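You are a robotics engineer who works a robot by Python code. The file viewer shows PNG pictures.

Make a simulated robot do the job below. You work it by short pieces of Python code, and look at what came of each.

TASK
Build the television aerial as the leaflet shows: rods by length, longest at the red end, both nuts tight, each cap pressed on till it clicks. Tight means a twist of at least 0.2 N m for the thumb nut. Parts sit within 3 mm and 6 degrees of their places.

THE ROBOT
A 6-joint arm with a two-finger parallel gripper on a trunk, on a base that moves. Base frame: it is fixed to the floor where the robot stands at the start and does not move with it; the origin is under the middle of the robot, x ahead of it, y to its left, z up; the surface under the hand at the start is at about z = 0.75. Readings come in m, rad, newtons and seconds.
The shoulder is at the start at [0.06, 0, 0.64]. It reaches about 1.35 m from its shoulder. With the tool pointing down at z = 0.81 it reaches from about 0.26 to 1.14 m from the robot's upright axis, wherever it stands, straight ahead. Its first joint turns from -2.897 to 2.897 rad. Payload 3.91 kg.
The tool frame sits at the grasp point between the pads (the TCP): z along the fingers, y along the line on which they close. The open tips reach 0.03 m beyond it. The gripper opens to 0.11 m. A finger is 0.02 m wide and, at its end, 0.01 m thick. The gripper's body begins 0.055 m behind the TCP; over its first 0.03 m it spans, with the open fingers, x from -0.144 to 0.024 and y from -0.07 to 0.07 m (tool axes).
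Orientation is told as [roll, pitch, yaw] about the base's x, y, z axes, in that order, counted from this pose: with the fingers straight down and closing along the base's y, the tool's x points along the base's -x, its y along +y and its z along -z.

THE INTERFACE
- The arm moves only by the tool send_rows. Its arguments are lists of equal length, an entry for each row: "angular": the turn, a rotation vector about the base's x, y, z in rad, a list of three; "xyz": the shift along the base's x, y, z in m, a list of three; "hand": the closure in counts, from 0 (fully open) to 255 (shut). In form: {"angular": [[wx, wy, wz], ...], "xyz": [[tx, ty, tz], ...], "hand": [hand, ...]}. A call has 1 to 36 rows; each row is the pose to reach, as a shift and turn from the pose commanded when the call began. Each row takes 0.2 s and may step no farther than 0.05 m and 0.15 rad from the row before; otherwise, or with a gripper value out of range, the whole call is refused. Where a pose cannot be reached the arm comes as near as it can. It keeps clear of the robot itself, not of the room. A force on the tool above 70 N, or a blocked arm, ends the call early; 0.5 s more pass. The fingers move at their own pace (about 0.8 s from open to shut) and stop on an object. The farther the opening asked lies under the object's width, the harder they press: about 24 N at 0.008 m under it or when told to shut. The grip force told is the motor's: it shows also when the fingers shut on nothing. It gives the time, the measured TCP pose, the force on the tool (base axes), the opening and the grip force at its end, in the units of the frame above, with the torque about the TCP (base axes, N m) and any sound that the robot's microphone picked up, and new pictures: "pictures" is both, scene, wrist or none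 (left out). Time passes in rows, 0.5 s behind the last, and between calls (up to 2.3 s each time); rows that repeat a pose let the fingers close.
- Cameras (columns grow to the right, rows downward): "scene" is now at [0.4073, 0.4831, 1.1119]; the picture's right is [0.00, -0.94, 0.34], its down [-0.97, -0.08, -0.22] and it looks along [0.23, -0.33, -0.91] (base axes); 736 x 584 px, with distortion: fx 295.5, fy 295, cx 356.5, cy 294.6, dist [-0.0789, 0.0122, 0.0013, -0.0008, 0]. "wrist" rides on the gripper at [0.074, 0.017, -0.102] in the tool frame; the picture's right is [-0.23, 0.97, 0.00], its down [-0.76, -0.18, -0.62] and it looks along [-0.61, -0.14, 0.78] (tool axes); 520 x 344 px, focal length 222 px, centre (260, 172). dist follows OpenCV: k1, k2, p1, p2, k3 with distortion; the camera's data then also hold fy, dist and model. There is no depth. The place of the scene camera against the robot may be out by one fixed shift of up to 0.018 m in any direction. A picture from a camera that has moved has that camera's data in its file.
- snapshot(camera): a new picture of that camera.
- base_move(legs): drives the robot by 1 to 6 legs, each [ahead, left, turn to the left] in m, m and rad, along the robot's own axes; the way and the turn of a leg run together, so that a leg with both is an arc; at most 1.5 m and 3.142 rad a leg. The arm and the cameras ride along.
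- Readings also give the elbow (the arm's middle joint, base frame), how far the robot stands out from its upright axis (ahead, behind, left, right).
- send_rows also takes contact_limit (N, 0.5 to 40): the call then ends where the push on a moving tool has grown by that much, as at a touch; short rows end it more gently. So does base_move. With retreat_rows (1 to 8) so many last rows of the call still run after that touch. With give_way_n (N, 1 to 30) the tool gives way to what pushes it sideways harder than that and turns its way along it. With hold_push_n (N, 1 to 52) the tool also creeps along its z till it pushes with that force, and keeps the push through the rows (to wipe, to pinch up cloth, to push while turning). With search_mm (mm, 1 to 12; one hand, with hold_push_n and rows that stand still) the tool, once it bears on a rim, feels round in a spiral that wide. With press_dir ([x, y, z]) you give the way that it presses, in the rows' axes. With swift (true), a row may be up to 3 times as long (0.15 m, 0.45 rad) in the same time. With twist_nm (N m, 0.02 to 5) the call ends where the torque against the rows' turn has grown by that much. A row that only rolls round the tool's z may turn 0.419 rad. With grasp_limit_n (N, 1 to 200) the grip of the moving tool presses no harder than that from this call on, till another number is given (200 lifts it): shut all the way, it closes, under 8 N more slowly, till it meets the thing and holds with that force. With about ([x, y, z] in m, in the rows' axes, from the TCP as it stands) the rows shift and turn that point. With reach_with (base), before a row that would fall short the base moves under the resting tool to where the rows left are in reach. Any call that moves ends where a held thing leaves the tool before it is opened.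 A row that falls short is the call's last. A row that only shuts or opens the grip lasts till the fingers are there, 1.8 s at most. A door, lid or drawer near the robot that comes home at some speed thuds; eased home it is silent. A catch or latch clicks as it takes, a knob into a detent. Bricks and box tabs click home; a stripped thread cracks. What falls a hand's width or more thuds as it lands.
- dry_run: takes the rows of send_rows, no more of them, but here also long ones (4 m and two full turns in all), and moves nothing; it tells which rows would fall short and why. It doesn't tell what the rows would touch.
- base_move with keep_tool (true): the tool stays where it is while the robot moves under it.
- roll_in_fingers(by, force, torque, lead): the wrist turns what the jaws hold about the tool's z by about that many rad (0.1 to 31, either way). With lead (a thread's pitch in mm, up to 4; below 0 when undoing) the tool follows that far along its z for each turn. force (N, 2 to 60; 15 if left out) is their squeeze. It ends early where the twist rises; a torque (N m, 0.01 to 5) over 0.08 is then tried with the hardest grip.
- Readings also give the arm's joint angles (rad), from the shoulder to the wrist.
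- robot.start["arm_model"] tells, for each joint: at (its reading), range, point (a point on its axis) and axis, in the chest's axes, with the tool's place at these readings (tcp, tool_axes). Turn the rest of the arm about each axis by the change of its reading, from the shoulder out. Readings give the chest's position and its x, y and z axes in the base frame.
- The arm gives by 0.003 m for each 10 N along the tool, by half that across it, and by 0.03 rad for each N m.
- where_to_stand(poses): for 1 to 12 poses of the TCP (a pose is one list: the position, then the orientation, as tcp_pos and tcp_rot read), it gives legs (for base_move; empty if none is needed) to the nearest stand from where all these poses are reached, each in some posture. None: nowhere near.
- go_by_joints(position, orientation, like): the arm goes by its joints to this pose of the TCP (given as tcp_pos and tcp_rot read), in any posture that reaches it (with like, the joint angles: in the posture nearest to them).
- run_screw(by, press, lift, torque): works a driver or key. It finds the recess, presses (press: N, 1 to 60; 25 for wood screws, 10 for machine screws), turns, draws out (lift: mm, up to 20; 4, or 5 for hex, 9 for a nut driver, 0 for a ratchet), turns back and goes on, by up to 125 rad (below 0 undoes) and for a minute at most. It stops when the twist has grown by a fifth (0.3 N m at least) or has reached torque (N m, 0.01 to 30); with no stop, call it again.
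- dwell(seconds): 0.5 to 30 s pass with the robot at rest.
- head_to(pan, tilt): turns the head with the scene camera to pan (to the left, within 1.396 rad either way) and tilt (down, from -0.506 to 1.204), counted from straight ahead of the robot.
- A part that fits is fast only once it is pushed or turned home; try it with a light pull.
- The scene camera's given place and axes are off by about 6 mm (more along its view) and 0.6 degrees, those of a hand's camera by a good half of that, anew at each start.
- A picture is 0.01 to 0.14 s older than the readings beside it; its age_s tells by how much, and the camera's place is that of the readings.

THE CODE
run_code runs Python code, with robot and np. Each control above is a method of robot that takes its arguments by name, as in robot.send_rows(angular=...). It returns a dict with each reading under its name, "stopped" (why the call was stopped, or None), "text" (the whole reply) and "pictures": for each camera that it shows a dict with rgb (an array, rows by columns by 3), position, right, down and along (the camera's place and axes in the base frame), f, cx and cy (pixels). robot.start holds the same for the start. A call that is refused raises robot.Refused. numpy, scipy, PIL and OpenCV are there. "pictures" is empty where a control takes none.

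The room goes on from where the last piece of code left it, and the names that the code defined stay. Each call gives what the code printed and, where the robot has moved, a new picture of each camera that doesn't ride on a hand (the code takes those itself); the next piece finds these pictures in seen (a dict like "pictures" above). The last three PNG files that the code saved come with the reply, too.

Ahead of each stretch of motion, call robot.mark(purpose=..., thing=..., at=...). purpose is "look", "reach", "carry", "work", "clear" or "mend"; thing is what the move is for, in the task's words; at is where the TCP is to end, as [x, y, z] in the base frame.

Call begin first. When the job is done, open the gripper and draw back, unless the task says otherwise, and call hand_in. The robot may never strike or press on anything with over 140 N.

Request:
begin()

```text
The code runs in /workdir/runs/start0.
time_s: 0.0
tcp_pos: [0.2715, 0.5181, 1.0792]
tcp_rot: [0.001, 0.002, 0.001]
contact_force: [-0.3, 0.1, 0.0]
torque: [0.01, 0.01, 0.0]
gripper_width: 0.1099
grip_force: 0.1
joint angles: [-1.187, -0.059, 0.0, 1.618, 0.0, 1.581, 1.187]
elbow: [0.0642, 0.0093, 1.232]
robot x, y, heading: [0.0, 0.003, -0.001]
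stands out: [0.417, 0.305, 0.589, 0.305]
chest position: [0.0608, 0.0015, 0.6395]
chest axes: [[1.0, 0.0, -0.0016], [0.0, 1.0, -0.0017], [0.0016, 0.0017, 1.0]]
head pan, tilt: [-0.347, -0.239]
at 0 s; pictures: scene
```

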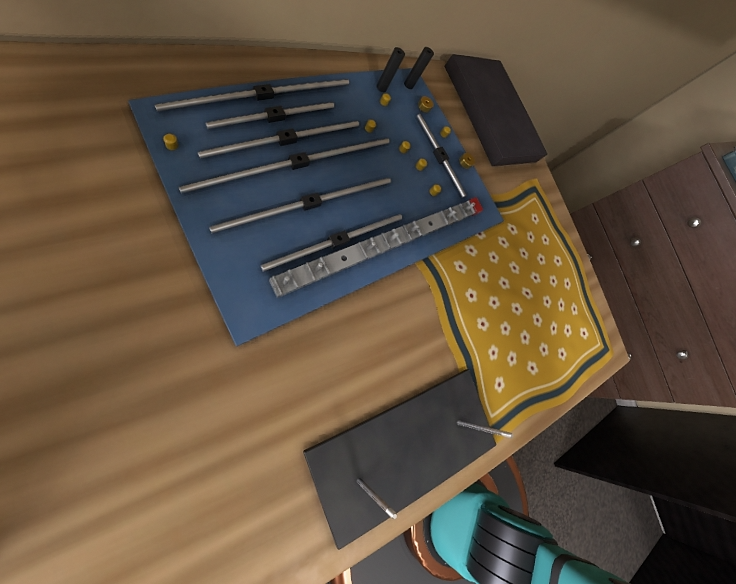

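```python
import cv2, json
from PIL import Image
s=robot.start
for k,v in s.items():
    if k!='pictures': print(k, v)
print({k:{kk:vv for kk,vv in v.items() if kk!='rgb'} for k,v in s['pictures'].items()})
im=s['pictures']['scene']['rgb']
Image.fromarray(im).save('s0.png')
Image.fromarray(im[20:360,110:560]).resize((1350,1020),Image.LANCZOS).save('s0z.png')
w=robot.snapshot(camera='wrist')
print(w.keys())
print({k:{kk:vv for kk,vv in v.items() if kk!='rgb'} for k,v in w['pictures'].items()})
Image.fromarray(w['pictures']['wrist']['rgb']).resize((1040,688),Image.LANCZOS).save('w0.png')
```

```text
stopped None
text time_s: 0.0
tcp_pos: [0.2715, 0.5181, 1.0792]
tcp_rot: [0.001, 0.002, 0.001]
contact_force: [-0.3, 0.1, 0.0]
torque: [0.01, 0.01, 0.0]
gripper_width: 0.1099
grip_force: 0.1
joint angles: [-1.187, -0.059, 0.0, 1.618, 0.0, 1.581, 1.187]
elbow: [0.0642, 0.0093, 1.232]
robot x, y, heading: [0.0, 0.003, -0.001]
stands out: [0.417, 0.305, 0.589, 0.305]
chest position: [0.0608, 0.0015, 0.6395]
chest axes: [[1.0, 0.0, -0.0016], [0.0, 1.0, -0.0017], [0.0016, 0.0017, 1.0]]
head pan, tilt: [-0.347, -0.239]
time_s 0.0
tcp_pos [0.2715, 0.5181, 1.0792]
tcp_rot [0.001, 0.002, 0.001]
contact_force [-0.3, 0.1, 0.0]
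torque [0.01, 0.01, 0.0]
gripper_width 0.1099
grip_force 0.1
joint angles [-1.187, -0.059, 0.0, 1.618, 0.0, 1.581, 1.187]
elbow [0.0642, 0.0093, 1.232]
robot x, y, heading [0.0, 0.003, -0.001]
stands out [0.417, 0.305, 0.589, 0.305]
chest position [0.0608, 0.0015, 0.6395]
chest axes [[1.0, 0.0, -0.0016], [0.0, 1.0, -0.0017], [0.0016, 0.0017, 1.0]]
head pan, tilt [-0.347, -0.239]
arm_model {'at': [-1.18595, -0.05952, 0.0, 1.61827, 0.00052, 1.58144, 1.18595], 'range': [[-2.86234, 2.86234], [-1.46608, 2.05949], [0.0, 0.0], [0.03491, 2.56563], [-2.86234, 2.86234], [-2.00713, 2.00713], [-3.00197, 3.00197]], 'point': [[-0.0008, -0.0008, -0.1494], [-0.001, -0.0011, 0.0006], [-0.0053, -0.0112, 0.1781], [0.0021, 0.008, 0.5951], [0.0675, 0.1697, 0.6439], [0.2072, 0.5145, 0.6492], [0.2073, 0.5148, 0.5792]], 'axis': [[0.0016, 0.0017, -1.0], [-0.9269, 0.3754, -0.0009], [0.0, 0.0, 0.0], [-0.9269, 0.3754, -0.0009], [0.3753, 0.9268, 0.0143], [-0.9269, 0.3754, -0.0004], [0.0017, 0.0033, -1.0]], 'slides': [False, False, False, False, False, False, False], 'tcp': [0.2075, 0.5152, 0.4442], 'tool_axes': [[-1.0, 0.0, -0.0017], [0.0, 1.0, 0.0033], [0.0017, 0.0033, -1.0]]}
{'scene': {'position': array([0.4073, 0.4831, 1.1119]), 'right': array([ 5.000e-04, -9.402e-01,  3.405e-01]), 'down': array([-0.972 , -0.0805, -0.2208]), 'along': array([ 0.235 , -0.3309, -0.9139]), 'f': 295.5, 'cx': 356.5, 'cy': 294.6, 'fy': 295.0, 'dist': array([-0.0789,  0.0122,  0.0013, -0.0008,  0.    ]), 'model': 'radial', 'age_s': 0.117}, 'wrist': {'position': array([0.1971, 0.5365, 1.182 ]), 'right': array([ 0.2269,  0.9739, -0.0014]), 'down': array([ 0.7628, -0.1769,  0.6219]), 'along': array([ 0.6054, -0.1421, -0.7832]), 'f': 222.4, 'cx': 260.0, 'cy': 172.0, 'age_s': 0.131}}
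dict_keys(['stopped', 'text', 'taken', 'pictures'])
{'wrist': {'position': array([0.1971, 0.5365, 1.182 ]), 'right': array([ 0.2269,  0.9739, -0.0014]), 'down': array([ 0.7628, -0.1769,  0.6219]), 'along': array([ 0.6054, -0.1421, -0.7832]), 'f': 222.4, 'cx': 260.0, 'cy': 172.0, 'age_s': 0.131}}
at 0 s; pictures: s0.png, s0z.png, w0.png
```

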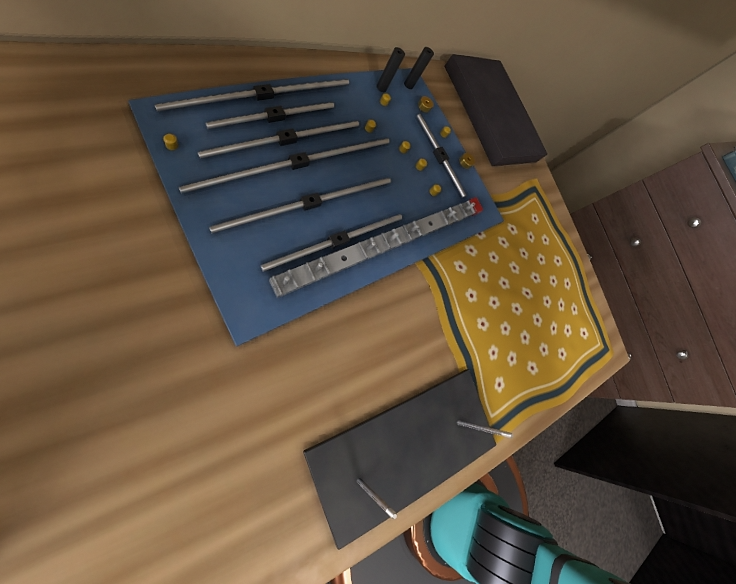

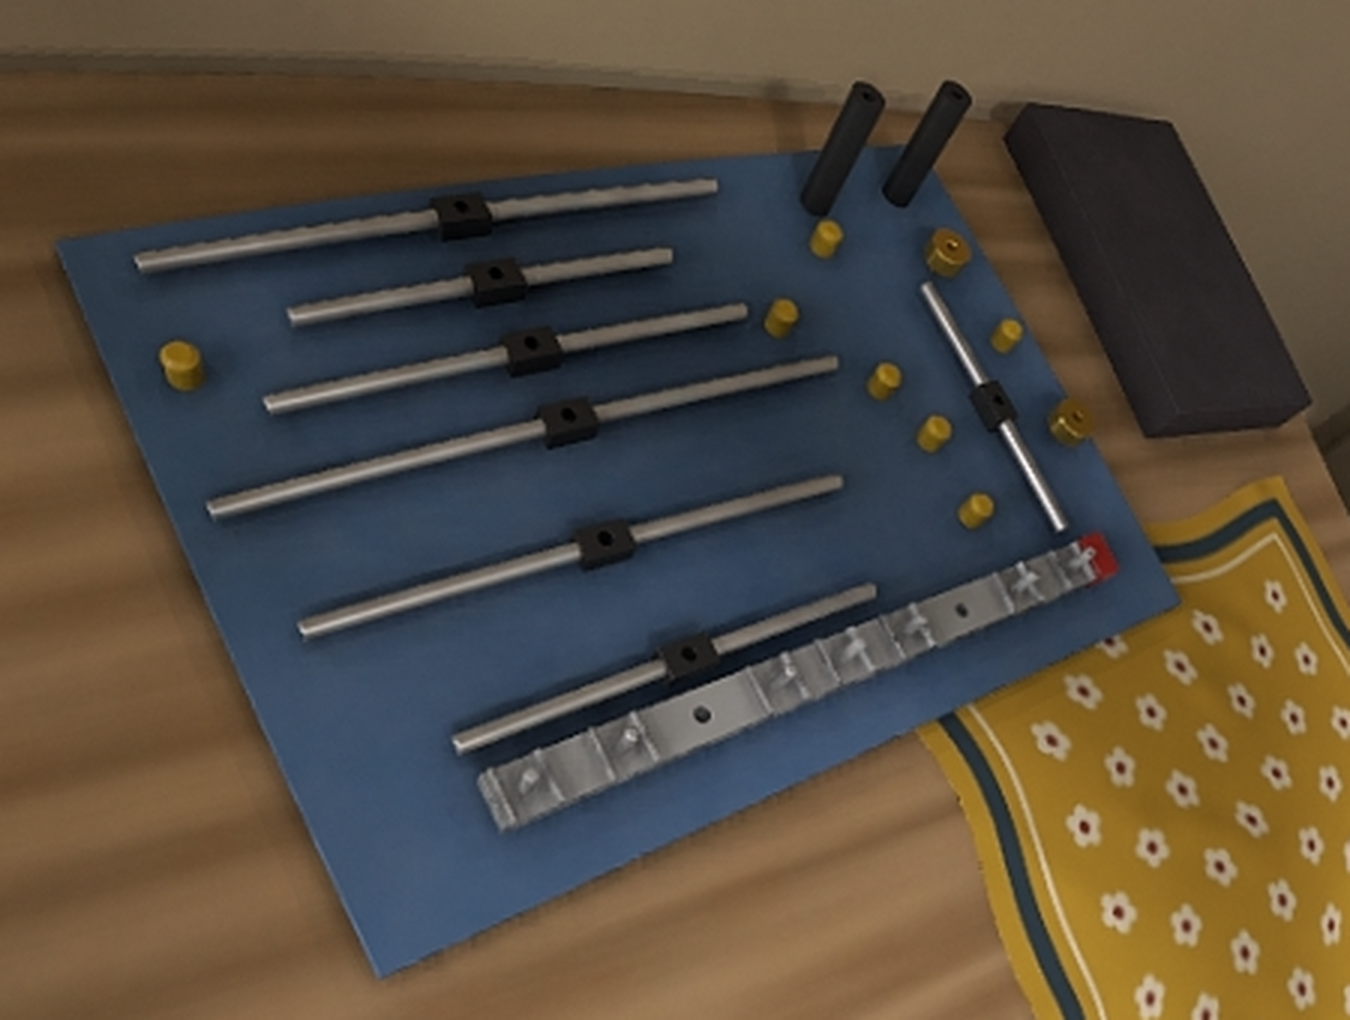

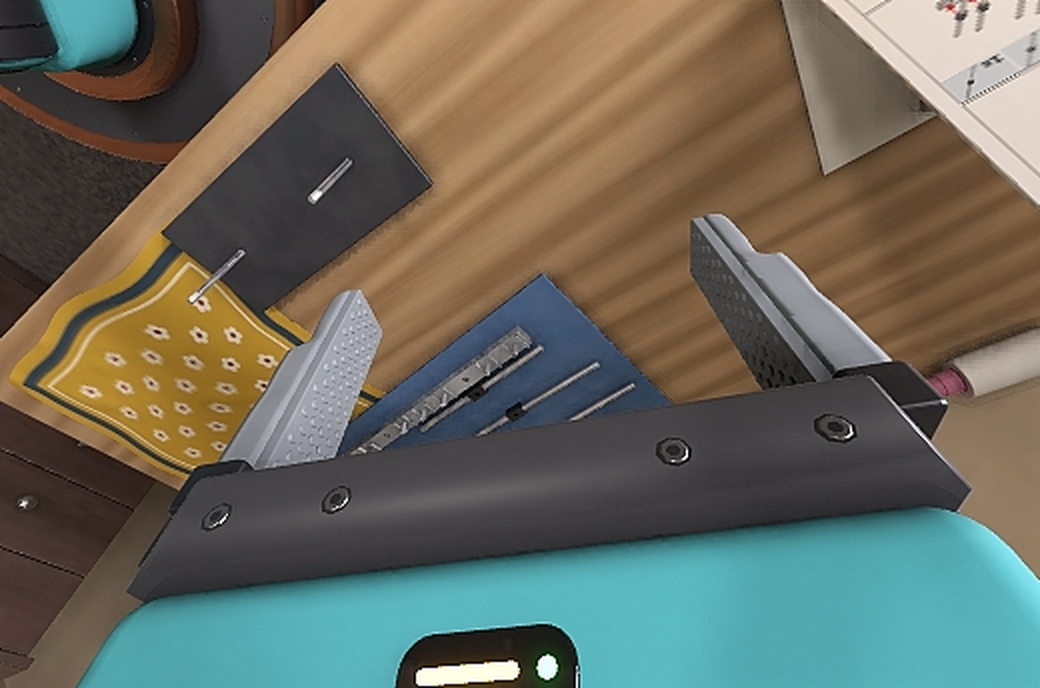

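```python
P0=s['pictures']['scene']
robot.mark(purpose='look',thing='leaflet',at=s['tcp_pos'])
r=robot.head_to(pan=0.9,tilt=-0.239)
print(r['text'])
P1=r['pictures']['scene']
print({k:v for k,v in P1.items() if k!='rgb'})
```

```text
time_s: 1.8
tcp_pos: [0.2716, 0.5182, 1.0788]
tcp_rot: [-0.001, 0.002, 0.001]
contact_force: [-0.2, 0.6, 0.2]
torque: [-0.02, -0.01, 0.02]
gripper_width: 0.1099
grip_force: 0.1
joint angles: [-1.185, -0.059, 0.0, 1.618, 0.002, 1.583, 1.185]
elbow: [0.0643, 0.0105, 1.2367]
robot x, y, heading: [0.0, 0.003, -0.001]
stands out: [0.417, 0.305, 0.606, 0.305]
chest position: [0.0608, 0.0015, 0.6395]
chest axes: [[1.0, 0.0, -0.0016], [0.0, 1.0, -0.0017], [0.0016, 0.0017, 1.0]]
head pan, tilt: [0.899, -0.239]
{'position': array([0.4075, 0.6008, 1.1446]), 'right': array([-0.0019, -0.6235, -0.7818]), 'down': array([-0.972 ,  0.1848, -0.145 ]), 'along': array([ 0.2349,  0.7597, -0.6064]), 'f': 295.5, 'cx': 356.5, 'cy': 294.6, 'fy': 295.0, 'dist': array([-0.0789,  0.0122,  0.0013, -0.0008,  0.    ]), 'model': 'radial', 'age_s': 0.111}
at 2 s; pictures: scene
```

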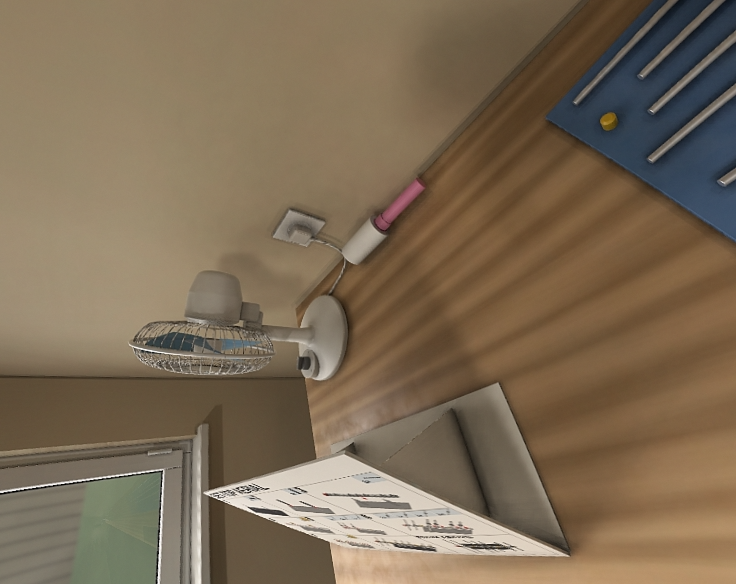

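```python
from scipy.spatial.transform import Rotation as Rot
def camK(P):
    K=np.array([[P['f'],0,P['cx']],[0,P.get('fy',P['f']),P['cy']],[0,0,1.]])
    d=np.array(P.get('dist',np.zeros(5)),float)
    R=np.array([P['right'],P['down'],P['along']],float)
    u,_,vt=np.linalg.svd(R); R=u@vt
    return K,d,R,np.array(P['position'],float)
def ray(P,uv):
    K,d,R,c=camK(P)
    p=cv2.undistortPointsIter(np.array(uv,float).reshape(-1,1,2),K,d,None,None,(3,50,1e-9)).reshape(-1,2)
    v=np.c_[p,np.ones(len(p))]@R
    return c,v/np.linalg.norm(v,axis=1,keepdims=True)
def onz(P,uv,z):
    c,v=ray(P,uv); t=(z-c[2])/v[:,2]
    return c+v*t[:,None]
def proj(P,X):
    K,d,R,c=camK(P)
    X=np.array(X,float).reshape(-1,3)
    Y=(X-c)@R.T
    x=Y[:,0]/Y[:,2]; y=Y[:,1]/Y[:,2]; r2=x*x+y*y
    k=1+d[0]*r2+d[1]*r2*r2+d[4]*r2**3
    xd=x*k+2*d[2]*x*y+d[3]*(r2+2*x*x); yd=y*k+d[2]*(r2+2*y*y)+2*d[3]*x*y
    return np.c_[K[0,0]*xd+K[0,2],K[1,1]*yd+K[1,2]]
def tri(obs):
    A=np.zeros((3,3));b=np.zeros(3)
    for P,uv in obs:
        c,v=ray(P,[uv]);v=v[0];M=np.eye(3)-np.outer(v,v);A+=M;b+=M@c
    X=np.linalg.solve(A,b)
    return X,[np.round(proj(P,X)[0]-uv,1) for P,uv in obs]
def rect(P,O,ex,ey,w,h,res):
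    W=int(w/res);H=int(h/res)
    g=np.mgrid[0:H,0:W]
    X=np.array(O)+g[1][...,None]*res*np.array(ex)+g[0][...,None]*res*np.array(ey)
    uv=proj(P,X.reshape(-1,3)).reshape(H,W,2).astype(np.float32)
    return cv2.remap(P['rgb'],uv[...,0],uv[...,1],cv2.INTER_CUBIC)
def crop(P,x0,y0,x1,y1,k,name,grid=None):
    im=P['rgb'] if isinstance(P,dict) else P
    I=np.array(Image.fromarray(im[y0:y1,x0:x1]).resize(((x1-x0)*k,(y1-y0)*k),Image.BICUBIC))
    if grid:
        for x in range((x0//grid+1)*grid,x1,grid):
            X=int((x-x0+0.5)*k); cv2.line(I,(X,0),(X,8),(255,255,0),1); cv2.putText(I,str(x),(X-12,20),0,0.4,(255,255,0),1)
        for y in range((y0//grid+1)*grid,y1,grid):
            Y=int((y-y0+0.5)*k); cv2.line(I,(0,Y),(8,Y),(255,255,0),1); cv2.putText(I,str(y),(10,Y+4),0,0.4,(255,255,0),1)
    Image.fromarray(I).save(name); return I
W0=w['pictures']['wrist']
print(onz(P1,[(498,383),(570,555),(330,445)],0.75))
print('mat',onz(P0,[(129,99),(237,345),(503,221),(420,68)],0.75))
print('base',onz(P0,[(304,451),(338,549),(468,370),(497,443)],0.755))
print(tri([(P0,(129,99)),(P1,(547,120))]))
print(tri([(P0,(237,345)),(W0,(271,137))]))
print(tri([(P1,(498,383)),(W0,(413,87))]))
crop(P1,190,430,590,580,3,'l1.png',20)
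```

```text
[[0.38295707 0.79520413 0.75      ]
 [0.20305328 0.72789725 0.75      ]
 [0.23295843 1.19073124 0.75      ]]
mat [[0.73324124 0.66135023 0.75      ]
 [0.42938715 0.49658378 0.75      ]
 [0.66375148 0.06558462 0.75      ]
 [0.97105273 0.21919065 0.75      ]]
base [[0.31216827 0.41669094 0.755     ]
 [0.20309885 0.37559673 0.755     ]
 [0.40005021 0.18053166 0.755     ]
 [0.29462788 0.13589601 0.755     ]]
(array([0.78494044, 0.69337173, 0.68466871]), [array([-1. ,  3.7]), array([-0.4, -3.7])])
(array([0.42937902, 0.50067796, 0.76775628]), [array([-4.5, -1.2]), array([-2.3, -0. ])])
(array([0.3851524 , 0.77912502, 0.77360748]), [array([ 3.4, -0.5]), array([ 2.7, -0.5])])
at 2 s; pictures: l1.png
```

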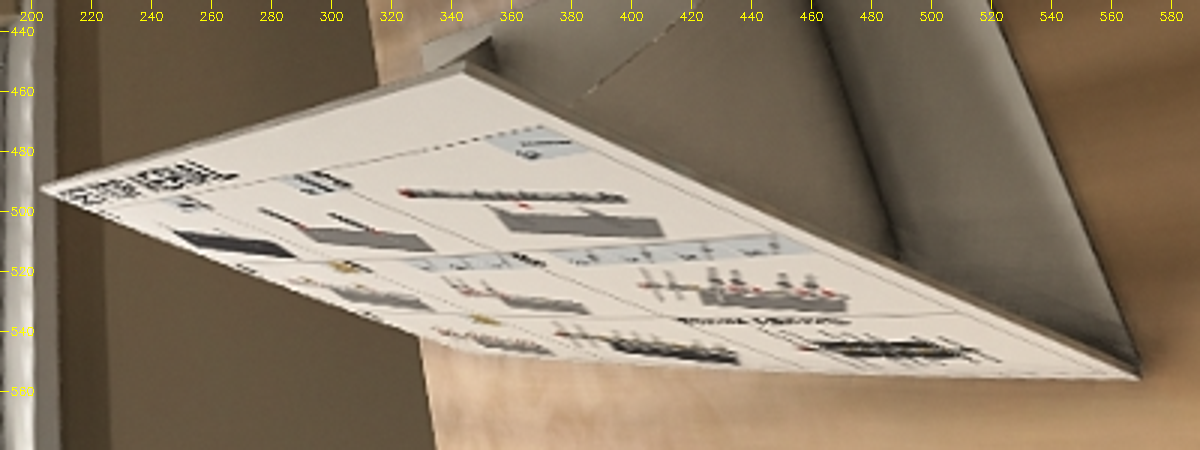

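```python
robot.mark(purpose='look',thing='room in front of the leaflet',at=s['tcp_pos'])
r=robot.head_to(pan=0.9,tilt=0.55)
print(r['text'])
P2=r['pictures']['scene']
print({k:v for k,v in P2.items() if k!='rgb'})
```

```text
time_s: 3.4
tcp_pos: [0.2716, 0.5182, 1.0788]
tcp_rot: [-0.001, 0.002, 0.001]
contact_force: [-0.3, 1.3, 0.5]
torque: [0.01, 0.0, 0.0]
gripper_width: 0.1099
grip_force: 0.1
joint angles: [-1.185, -0.059, 0.0, 1.618, 0.002, 1.583, 1.185]
elbow: [0.0643, 0.0105, 1.2367]
robot x, y, heading: [0.0, 0.003, -0.001]
stands out: [0.381, 0.305, 0.614, 0.305]
chest position: [0.0608, 0.0015, 0.6395]
chest axes: [[1.0, 0.0, -0.0016], [0.0, 1.0, -0.0017], [0.0016, 0.0017, 1.0]]
head pan, tilt: [0.901, 0.552]
{'position': array([0.3179, 0.6052, 1.1416]), 'right': array([-0.0019, -0.6219, -0.7831]), 'down': array([-0.851 , -0.4102,  0.3279]), 'along': array([-0.5251,  0.6671, -0.5284]), 'f': 295.5, 'cx': 356.5, 'cy': 294.6, 'fy': 295.0, 'dist': array([-0.0789,  0.0122,  0.0013, -0.0008,  0.    ]), 'model': 'radial', 'age_s': 0.139}
at 3 s; pictures: scene
```

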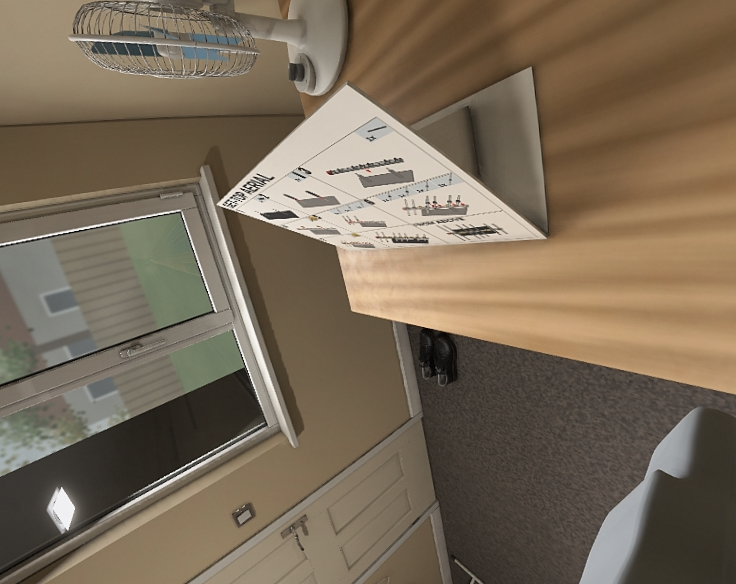

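```python
for a,b in [((205,493),(217,205)),((345,453),(348,84)),((570,555),(548,238)),((498,383),(532,67))]:
    print(tri([(P1,a),(P2,b)]))
R0=np.diag([-1.,1,-1])
def RT(rpy): return Rot.from_euler('xyz',rpy).as_matrix()@R0
def rpyof(R): return Rot.from_matrix(R@R0).as_euler('xyz')
def intool(P,r):
    K,d,R,c=camK(P); T=RT(r['tcp_rot'])
    return T.T@(c-np.array(r['tcp_pos'])), R@T
print(intool(P0,s)); print(intool(P1,r)); print(intool(P2,r)); print(intool(W0,s))
print(r.keys())
```

```text
(array([0.16140588, 1.26799348, 0.98902792]), [array([-0.2,  0. ]), array([ 0.1, -0. ])])
(array([0.33962327, 0.8017588 , 0.99446093]), [array([1.5, 0. ]), array([-1.7, -0.1])])
(array([0.17913922, 0.73836496, 0.70391284]), [array([4.1, 1.6]), array([-3.1, -1.1])])
(array([0.3800474 , 0.81148984, 0.70846766]), [array([2.8, 0.3]), array([-3.2, -0.4])])
(array([-0.13569926, -0.03510279, -0.03300658]), array([[ 0.00111817, -0.93988982, -0.34147603],
       [ 0.97162903, -0.07974058,  0.22266222],
       [-0.23650745, -0.33203699,  0.91313507]]))
(array([-0.13585066,  0.08239795, -0.06615426]), array([[ 9.62964709e-04, -6.22710941e-01,  7.82451377e-01],
       [ 9.71541924e-01,  1.85918653e-01,  1.46766972e-01],
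       [-2.36865705e-01,  7.60042985e-01,  6.05168819e-01]]))
(array([-0.04626128,  0.08689072, -0.06297957]), array([[ 0.00100189, -0.62109624,  0.78373366],
       [ 0.85208317, -0.40968066, -0.32575456],
       [ 0.52340545,  0.66813263,  0.5288152 ]]))
(array([ 0.07458701,  0.01857703, -0.10263251]), array([[-0.22788678,  0.97368585,  0.00186723],
       [-0.76145854, -0.17702011, -0.62357419],
       [-0.60683483, -0.14352613,  0.78176195]]))
dict_keys(['stopped', 'text', 'time_s', 'tcp_pos', 'tcp_rot', 'contact_force', 'torque', 'gripper_width', 'grip_force', 'joint angles', 'elbow', 'robot x, y, heading', 'stands out', 'chest position', 'chest axes', 'head pan, tilt', 'pictures'])
at 3 s; pictures: none, as the robot has not moved
```

```python
import pickle
ST={'p':np.array(r['tcp_pos']),'R':RT([0,0,0]),'hand':0,'r':r}
PICS={}
def keep(name,P,r=None):
    r=r or ST['r']
    P=dict(P); P['tcp']=np.array(r['tcp_pos']); P['rot']=np.array(r['tcp_rot']); P['head']=list(r['head pan, tilt']); P['w']=r['gripper_width']; P['name']=name
    P['joints']=list(r['joint angles'])
    PICS[name]=P; return P
keep('s0',P0,s);keep('w0',W0,s);keep('s2',P2,r)
keep('s1',P1,r);PICS['s1']['head']=[0.899,-0.239]
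def brief(r):
    print('t',r['time_s'],'stop',r['stopped'],'p',r['tcp_pos'],'rot',r['tcp_rot'],'F',r['contact_force'],'T',r['torque'],'w',r['gripper_width'],'g',r['grip_force'])
    known=('time_s','tcp_pos','tcp_rot','contact_force','torque','gripper_width','grip_force','joint angles','elbow','robot x','stands out','chest','head pan')
    for l in r['text'].split('\n'):
        if not l.startswith(known): print('   >',l)
def path_rows(wps,step=0.04,astep=0.12,blend=0.04,ease=True):
    """wps: list of (pos, R or None, hand or None); smooth rows from the commanded pose"""
    ps=[ST['p']];Rs=[ST['R']];hs=[ST['hand']]
    for wp in wps:
        ps.append(np.array(wp[0],float)); Rs.append(wp[1] if len(wp)>1 and wp[1] is not None else Rs[-1]); hs.append(wp[2] if len(wp)>2 and wp[2] is not None else hs[-1])
    cost=[max(np.linalg.norm(ps[i+1]-ps[i])/step,Rot.from_matrix(Rs[i+1]@Rs[i].T).magnitude()/astep,1e-6) for i in range(len(wps))]
    cum=np.r_[0,np.cumsum(cost)]; L=cum[-1]
    def at(u):
        u=min(max(u,0),L); i=min(np.searchsorted(cum,u,side='right')-1,len(wps)-1); f=(u-cum[i])/cost[i]
        return ps[i]+(ps[i+1]-ps[i])*f, Rot.from_rotvec(Rot.from_matrix(Rs[i+1]@Rs[i].T).as_rotvec()*f).as_matrix()@Rs[i], hs[i]+(hs[i+1]-hs[i])*f
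    if ease and L>1.5:
        n=int(np.ceil(L+1.2)); v=np.ones(n); v[0]=0.5; v[-1]=0.35
        if n>3: v[-2]=0.75
        while L/v.sum()>1.08: v=np.r_[v[:1],1,v[1:]]
    else: v=np.ones(int(np.ceil(L-1e-9)) or 1)
    us=np.cumsum(v)/v.sum()*L
    out=[]
    for u in us:
        p,R,h=at(u)
        b=min(blend/step,u,L-u)
        if b>1e-6: p=np.mean([at(u+d)[0] for d in np.linspace(-b,b,9)],axis=0)
        out.append((p,R,int(round(h))))
    return out
def send(rows,quiet=False,**kw):
    xyz=[(p-ST['p']).tolist() for p,R,h in rows]; ang=[Rot.from_matrix(R@ST['R'].T).as_rotvec().tolist() for p,R,h in rows]
    r=robot.send_rows(angular=ang,xyz=xyz,hand=[h for p,R,h in rows],**kw)
    ST['r']=r; ST['hand']=rows[-1][2]
    if r['stopped'] or any(k in kw for k in('hold_push_n','give_way_n')):
        ST['p']=np.array(r['tcp_pos']); ST['R']=RT(r['tcp_rot']) if ('give_way_n' in kw or 'twist_nm' in kw or Rot.from_matrix(RT(r['tcp_rot'])@rows[-1][1].T).magnitude()>0.03) else rows[-1][1]
    else: ST['p']=rows[-1][0]; ST['R']=rows[-1][1]
    if not quiet: brief(r)
    return r
def go(wps,step=0.04,astep=0.12,blend=0.04,ease=True,**kw):
    rows=path_rows(wps,step,astep,blend,ease)
    while len(rows)>36:
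        r=send(rows[:36],**kw); rows=rows[36:]
        if r['stopped']: return r
    return send(rows,**kw)
def dry(wps):
    xyz=[(np.array(w[0])-ST['p']).tolist() for w in wps]; ang=[Rot.from_matrix(w[1]@ST['R'].T).as_rotvec().tolist() for w in wps]
    print(robot.dry_run(angular=ang,xyz=xyz,hand=[0]*len(wps))['text'])
def snap(n):
    a=keep('s'+n,robot.snapshot(camera='scene')['pictures']['scene']); b=keep('w'+n,robot.snapshot(camera='wrist')['pictures']['wrist'])
    return a,b
def save(P,name,k=1):
    im=P['rgb'] if isinstance(P,dict) else P
    Image.fromarray(im).resize((int(im.shape[1]*k),int(im.shape[0]*k)),Image.LANCZOS).save(name)
def head(pan,tilt):
    r=robot.head_to(pan=pan,tilt=tilt); ST['r']=r; return r
tgt=([-0.139,0.883,0.885],RT([0,-0.49,0.363]))
dry([tgt])
```

```text
every row is in reach
at 3 s; pictures: scene
```

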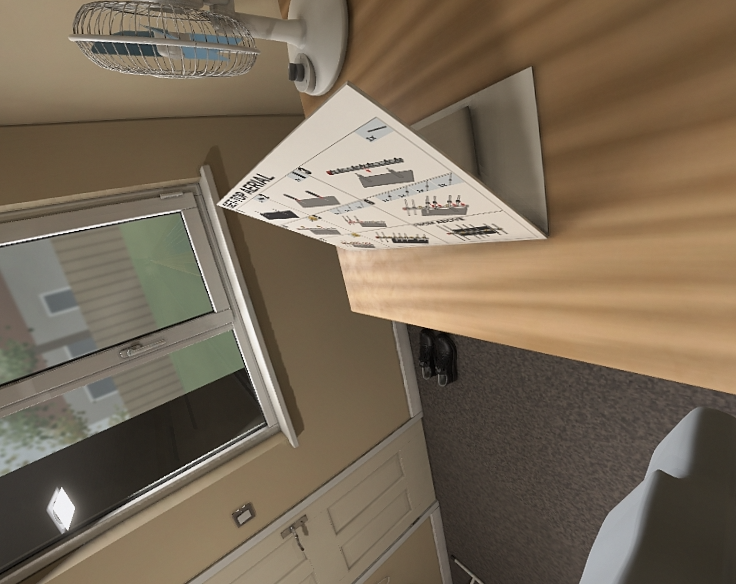

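```python
robot.mark(purpose='look',thing='leaflet',at=tgt[0])
head(0,-0.5)
r=go([([0.02,0.72,1.03],RT([0,-0.3,0.22])),tgt],blend=0.1)
a,b=snap('3')
print({k:v for k,v in a.items() if k!='rgb'})
save(a,'a.png',2)
```

```text
t 9.6 stop None p [-0.1399, 0.8807, 0.8874] rot [-0.001, -0.487, 0.363] F [0.1, 0.1, -0.5] T [0.01, 0.01, 0.0] w 0.1099 g 0.1
   > joints allow a turn about the tool's z of: [1.396, -4.538]
{'position': array([-0.0253,  0.9246,  1.0001]), 'right': array([ 0.3536, -0.9354,  0.003 ]), 'down': array([-0.5162, -0.1979, -0.8333]), 'along': array([ 0.78  ,  0.2931, -0.5528]), 'f': 295.5, 'cx': 356.5, 'cy': 294.6, 'fy': 295.0, 'dist': array([-0.0789,  0.0122,  0.0013, -0.0008,  0.    ]), 'model': 'radial', 'age_s': 0.114, 'tcp': array([-0.1399,  0.8807,  0.8874]), 'rot': array([-0.001, -0.487,  0.363]), 'head': [-0.002, -0.497], 'w': 0.1099, 'name': 's3', 'joints': [-1.902, 0.539, 0.0, 1.21, -0.496, 1.396, 1.628]}
at 10 s; pictures: scene, a.png
```

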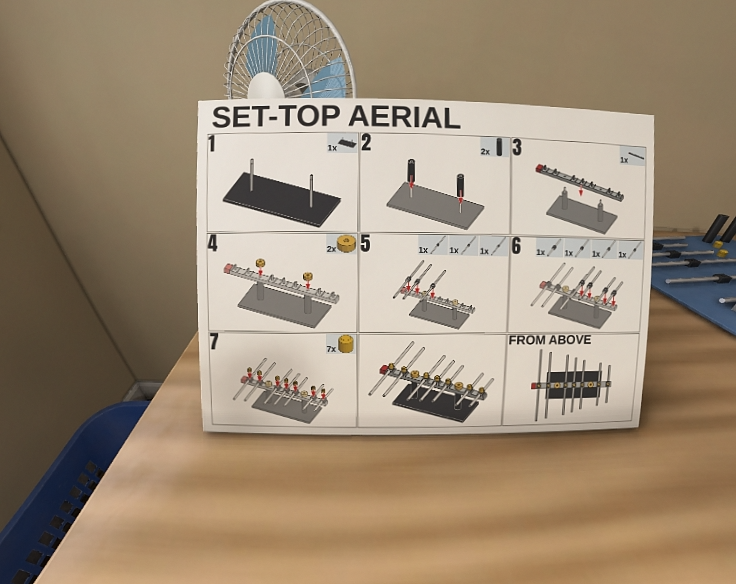

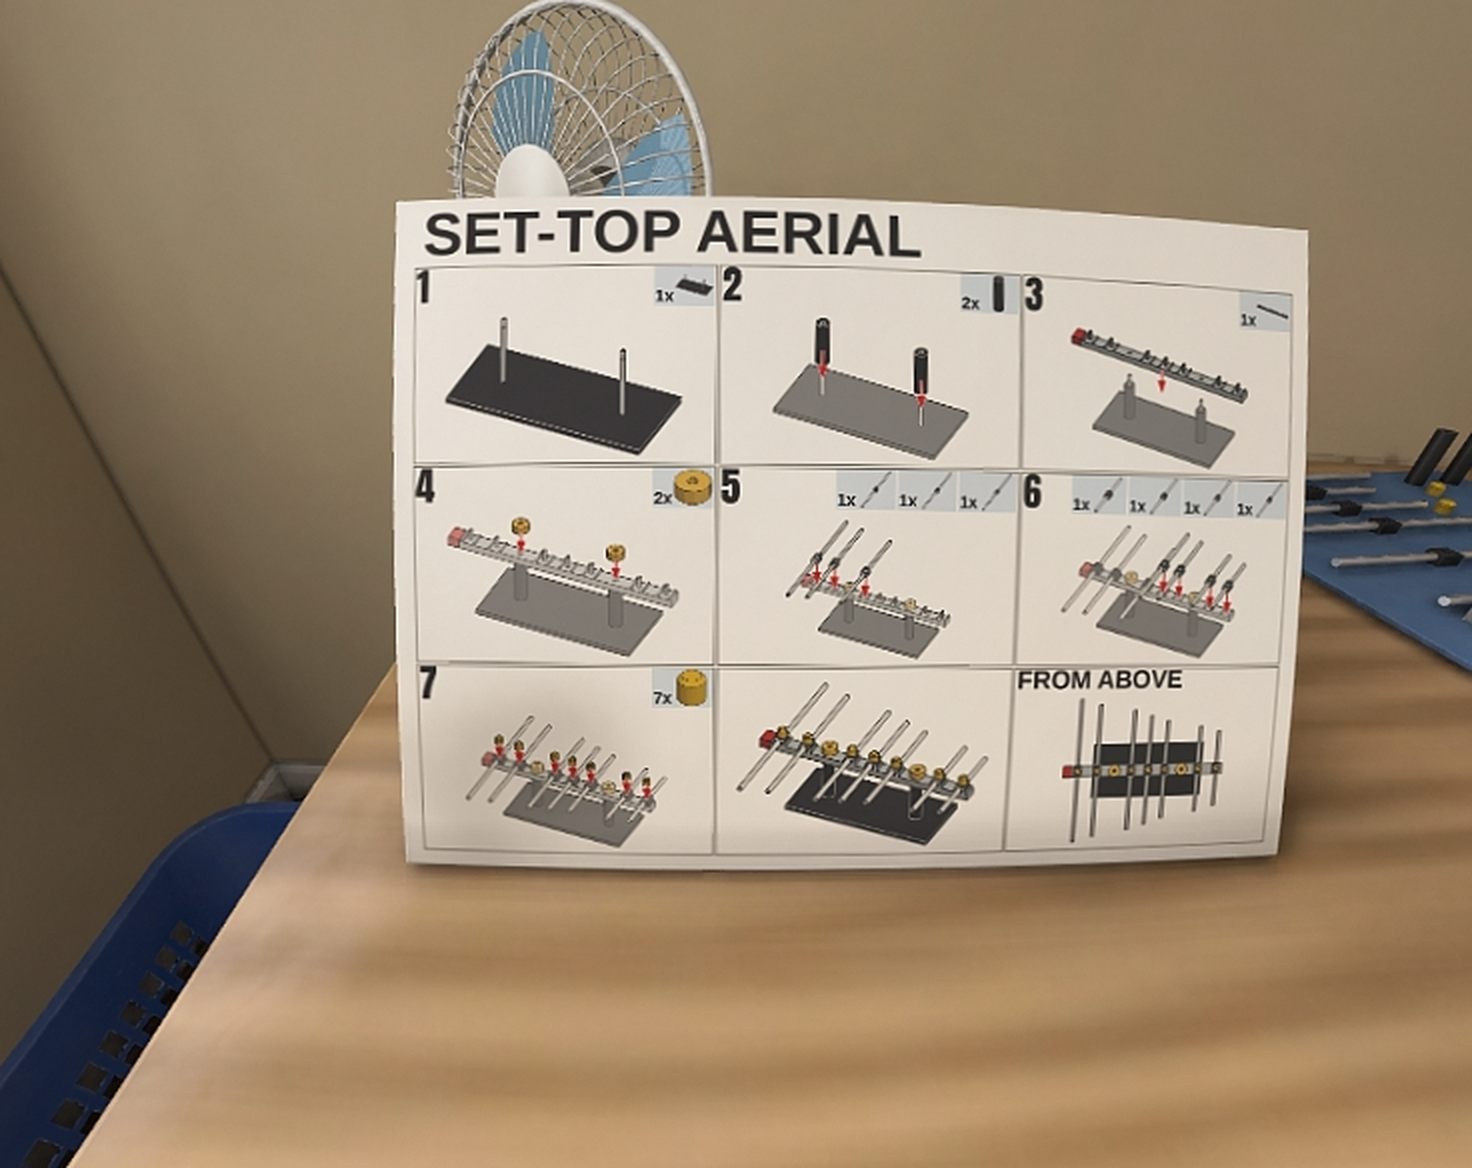

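```python
ims=[robot.snapshot(camera='scene')['pictures']['scene']['rgb'].astype(float) for i in range(4)]
av=np.mean(ims,axis=0).astype(np.uint8)
print(np.abs(ims[0]-ims[1]).mean())
crop(av,200,125,430,335,6,'a.png');crop(av,420,125,655,335,6,'b.png');crop(av,205,325,650,435,4,'c.png')
```

```text
0.8008642297002184
at 10 s; pictures: a.png, b.png, c.png
```

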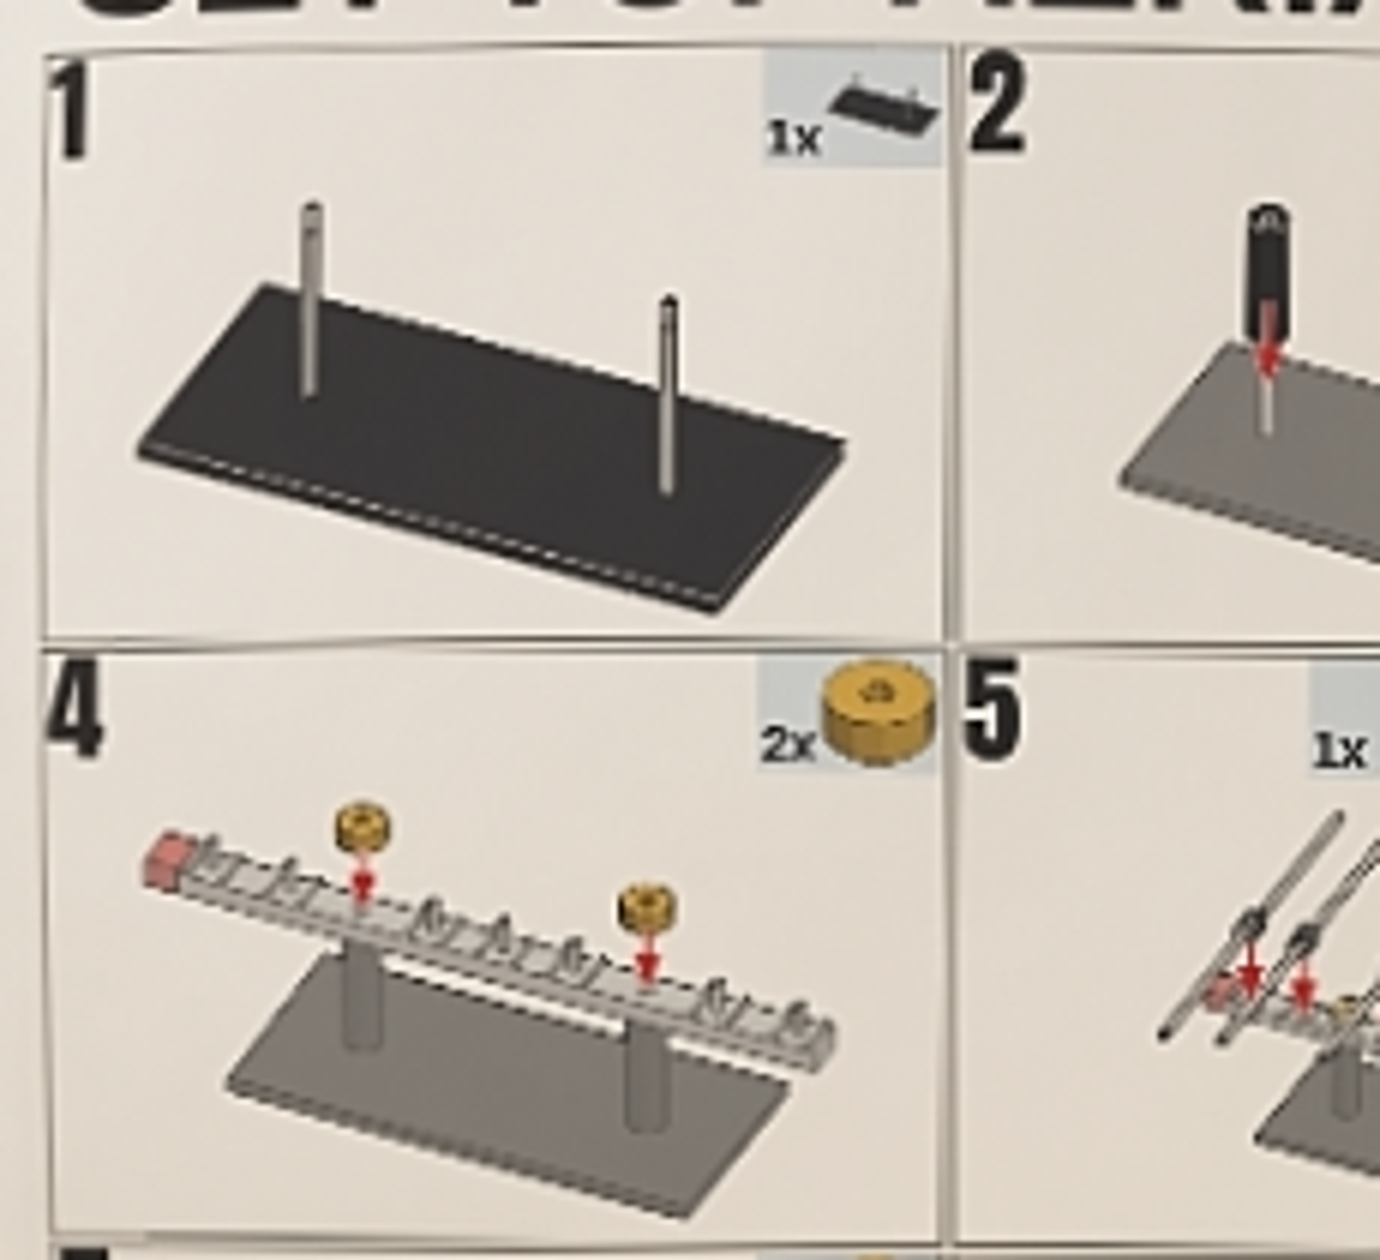

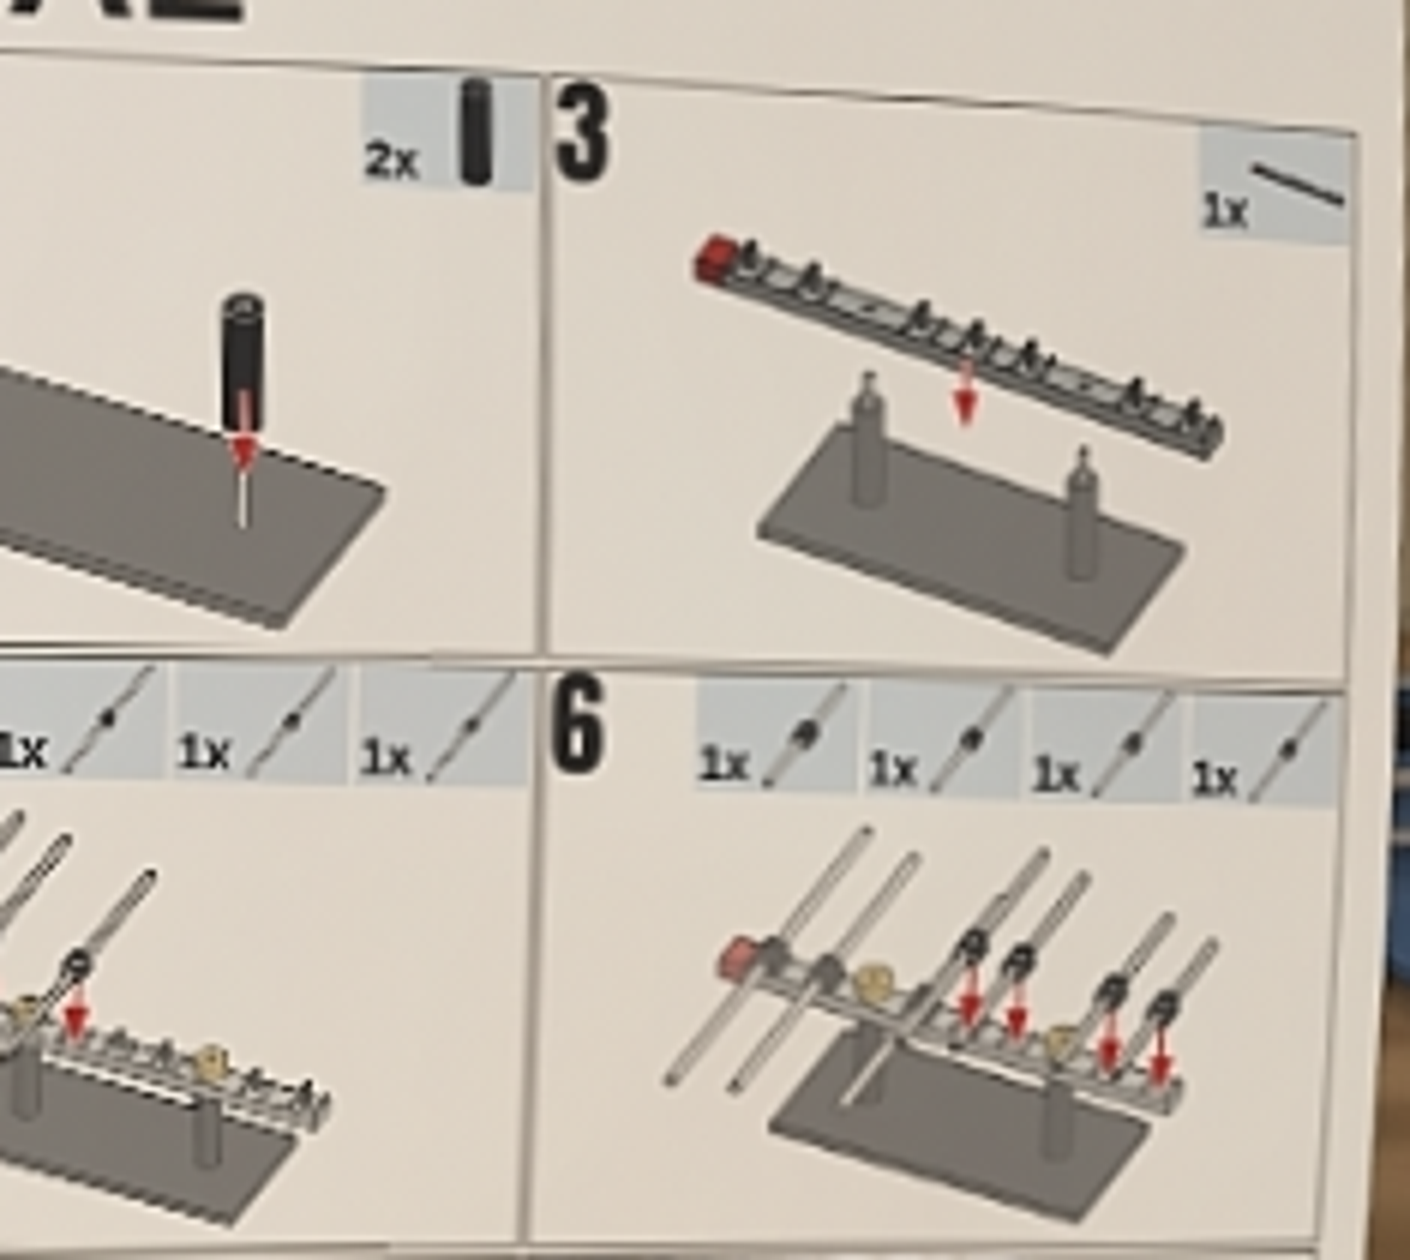

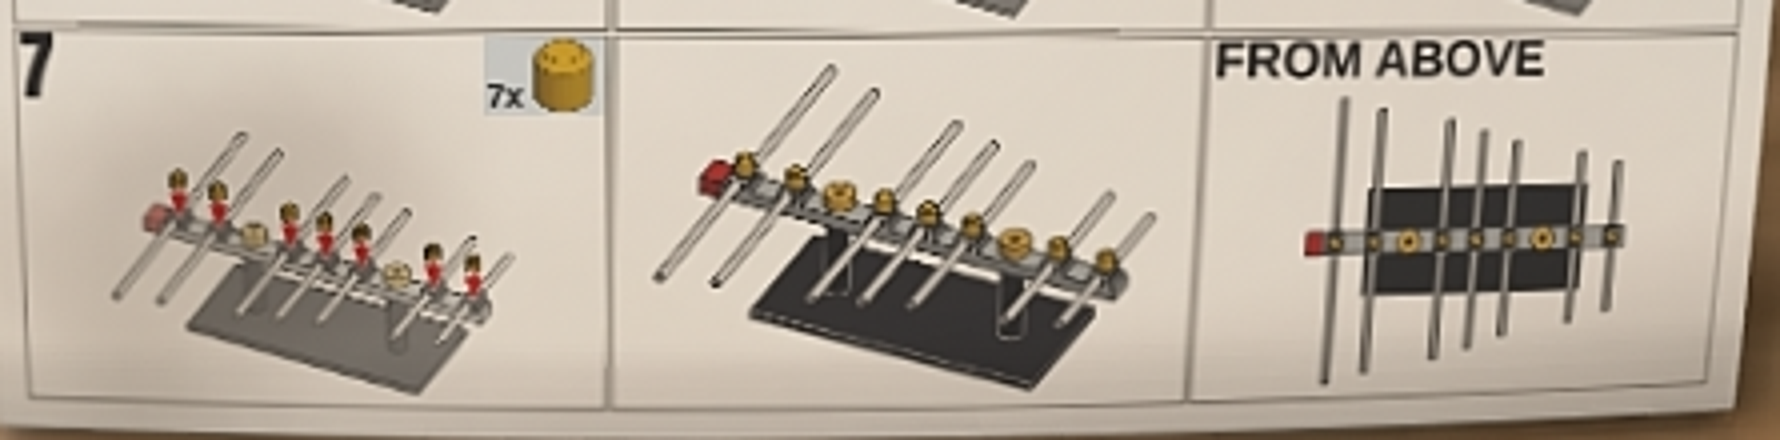

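```python
robot.mark(purpose='reach',thing='first spacer',at=[0.9,0.27,0.83])
head(0,0.42)
r=go([([0.02,0.68,1.02],RT([0,-0.3,0.28])),([0.24,0.44,1.0],RT([0,-0.25,0.1]))],blend=0.1)
a,b=snap('4')
print({k:v for k,v in a.items() if k!='rgb'})
save(a,'a.png',2);save(b,'b.png',2)
```

```text
t 15.8 stop None p [0.2401, 0.4408, 1.002] rot [0.002, -0.248, 0.097] F [-0.6, -0.4, -0.4] T [0.0, 0.0, 0.01] w 0.1099 g 0.1
   > joints allow a turn about the tool's z of: [1.745, -4.189]
{'position': array([0.294 , 0.4446, 1.0325]), 'right': array([ 0.0975, -0.9952,  0.    ]), 'down': array([-0.9806, -0.096 ,  0.1708]), 'along': array([-0.1699, -0.0167, -0.9853]), 'f': 295.5, 'cx': 356.5, 'cy': 294.6, 'fy': 295.0, 'dist': array([-0.0789,  0.0122,  0.0013, -0.0008,  0.    ]), 'model': 'radial', 'age_s': 0.139, 'tcp': array([0.2401, 0.4408, 1.002 ]), 'rot': array([ 0.002, -0.248,  0.097]), 'head': [-0.002, 0.419], 'w': 0.1099, 'name': 's4', 'joints': [-1.285, -0.243, 0.0, 1.943, -0.236, 1.351, 1.229]}
at 16 s; pictures: scene, a.png, b.png
```

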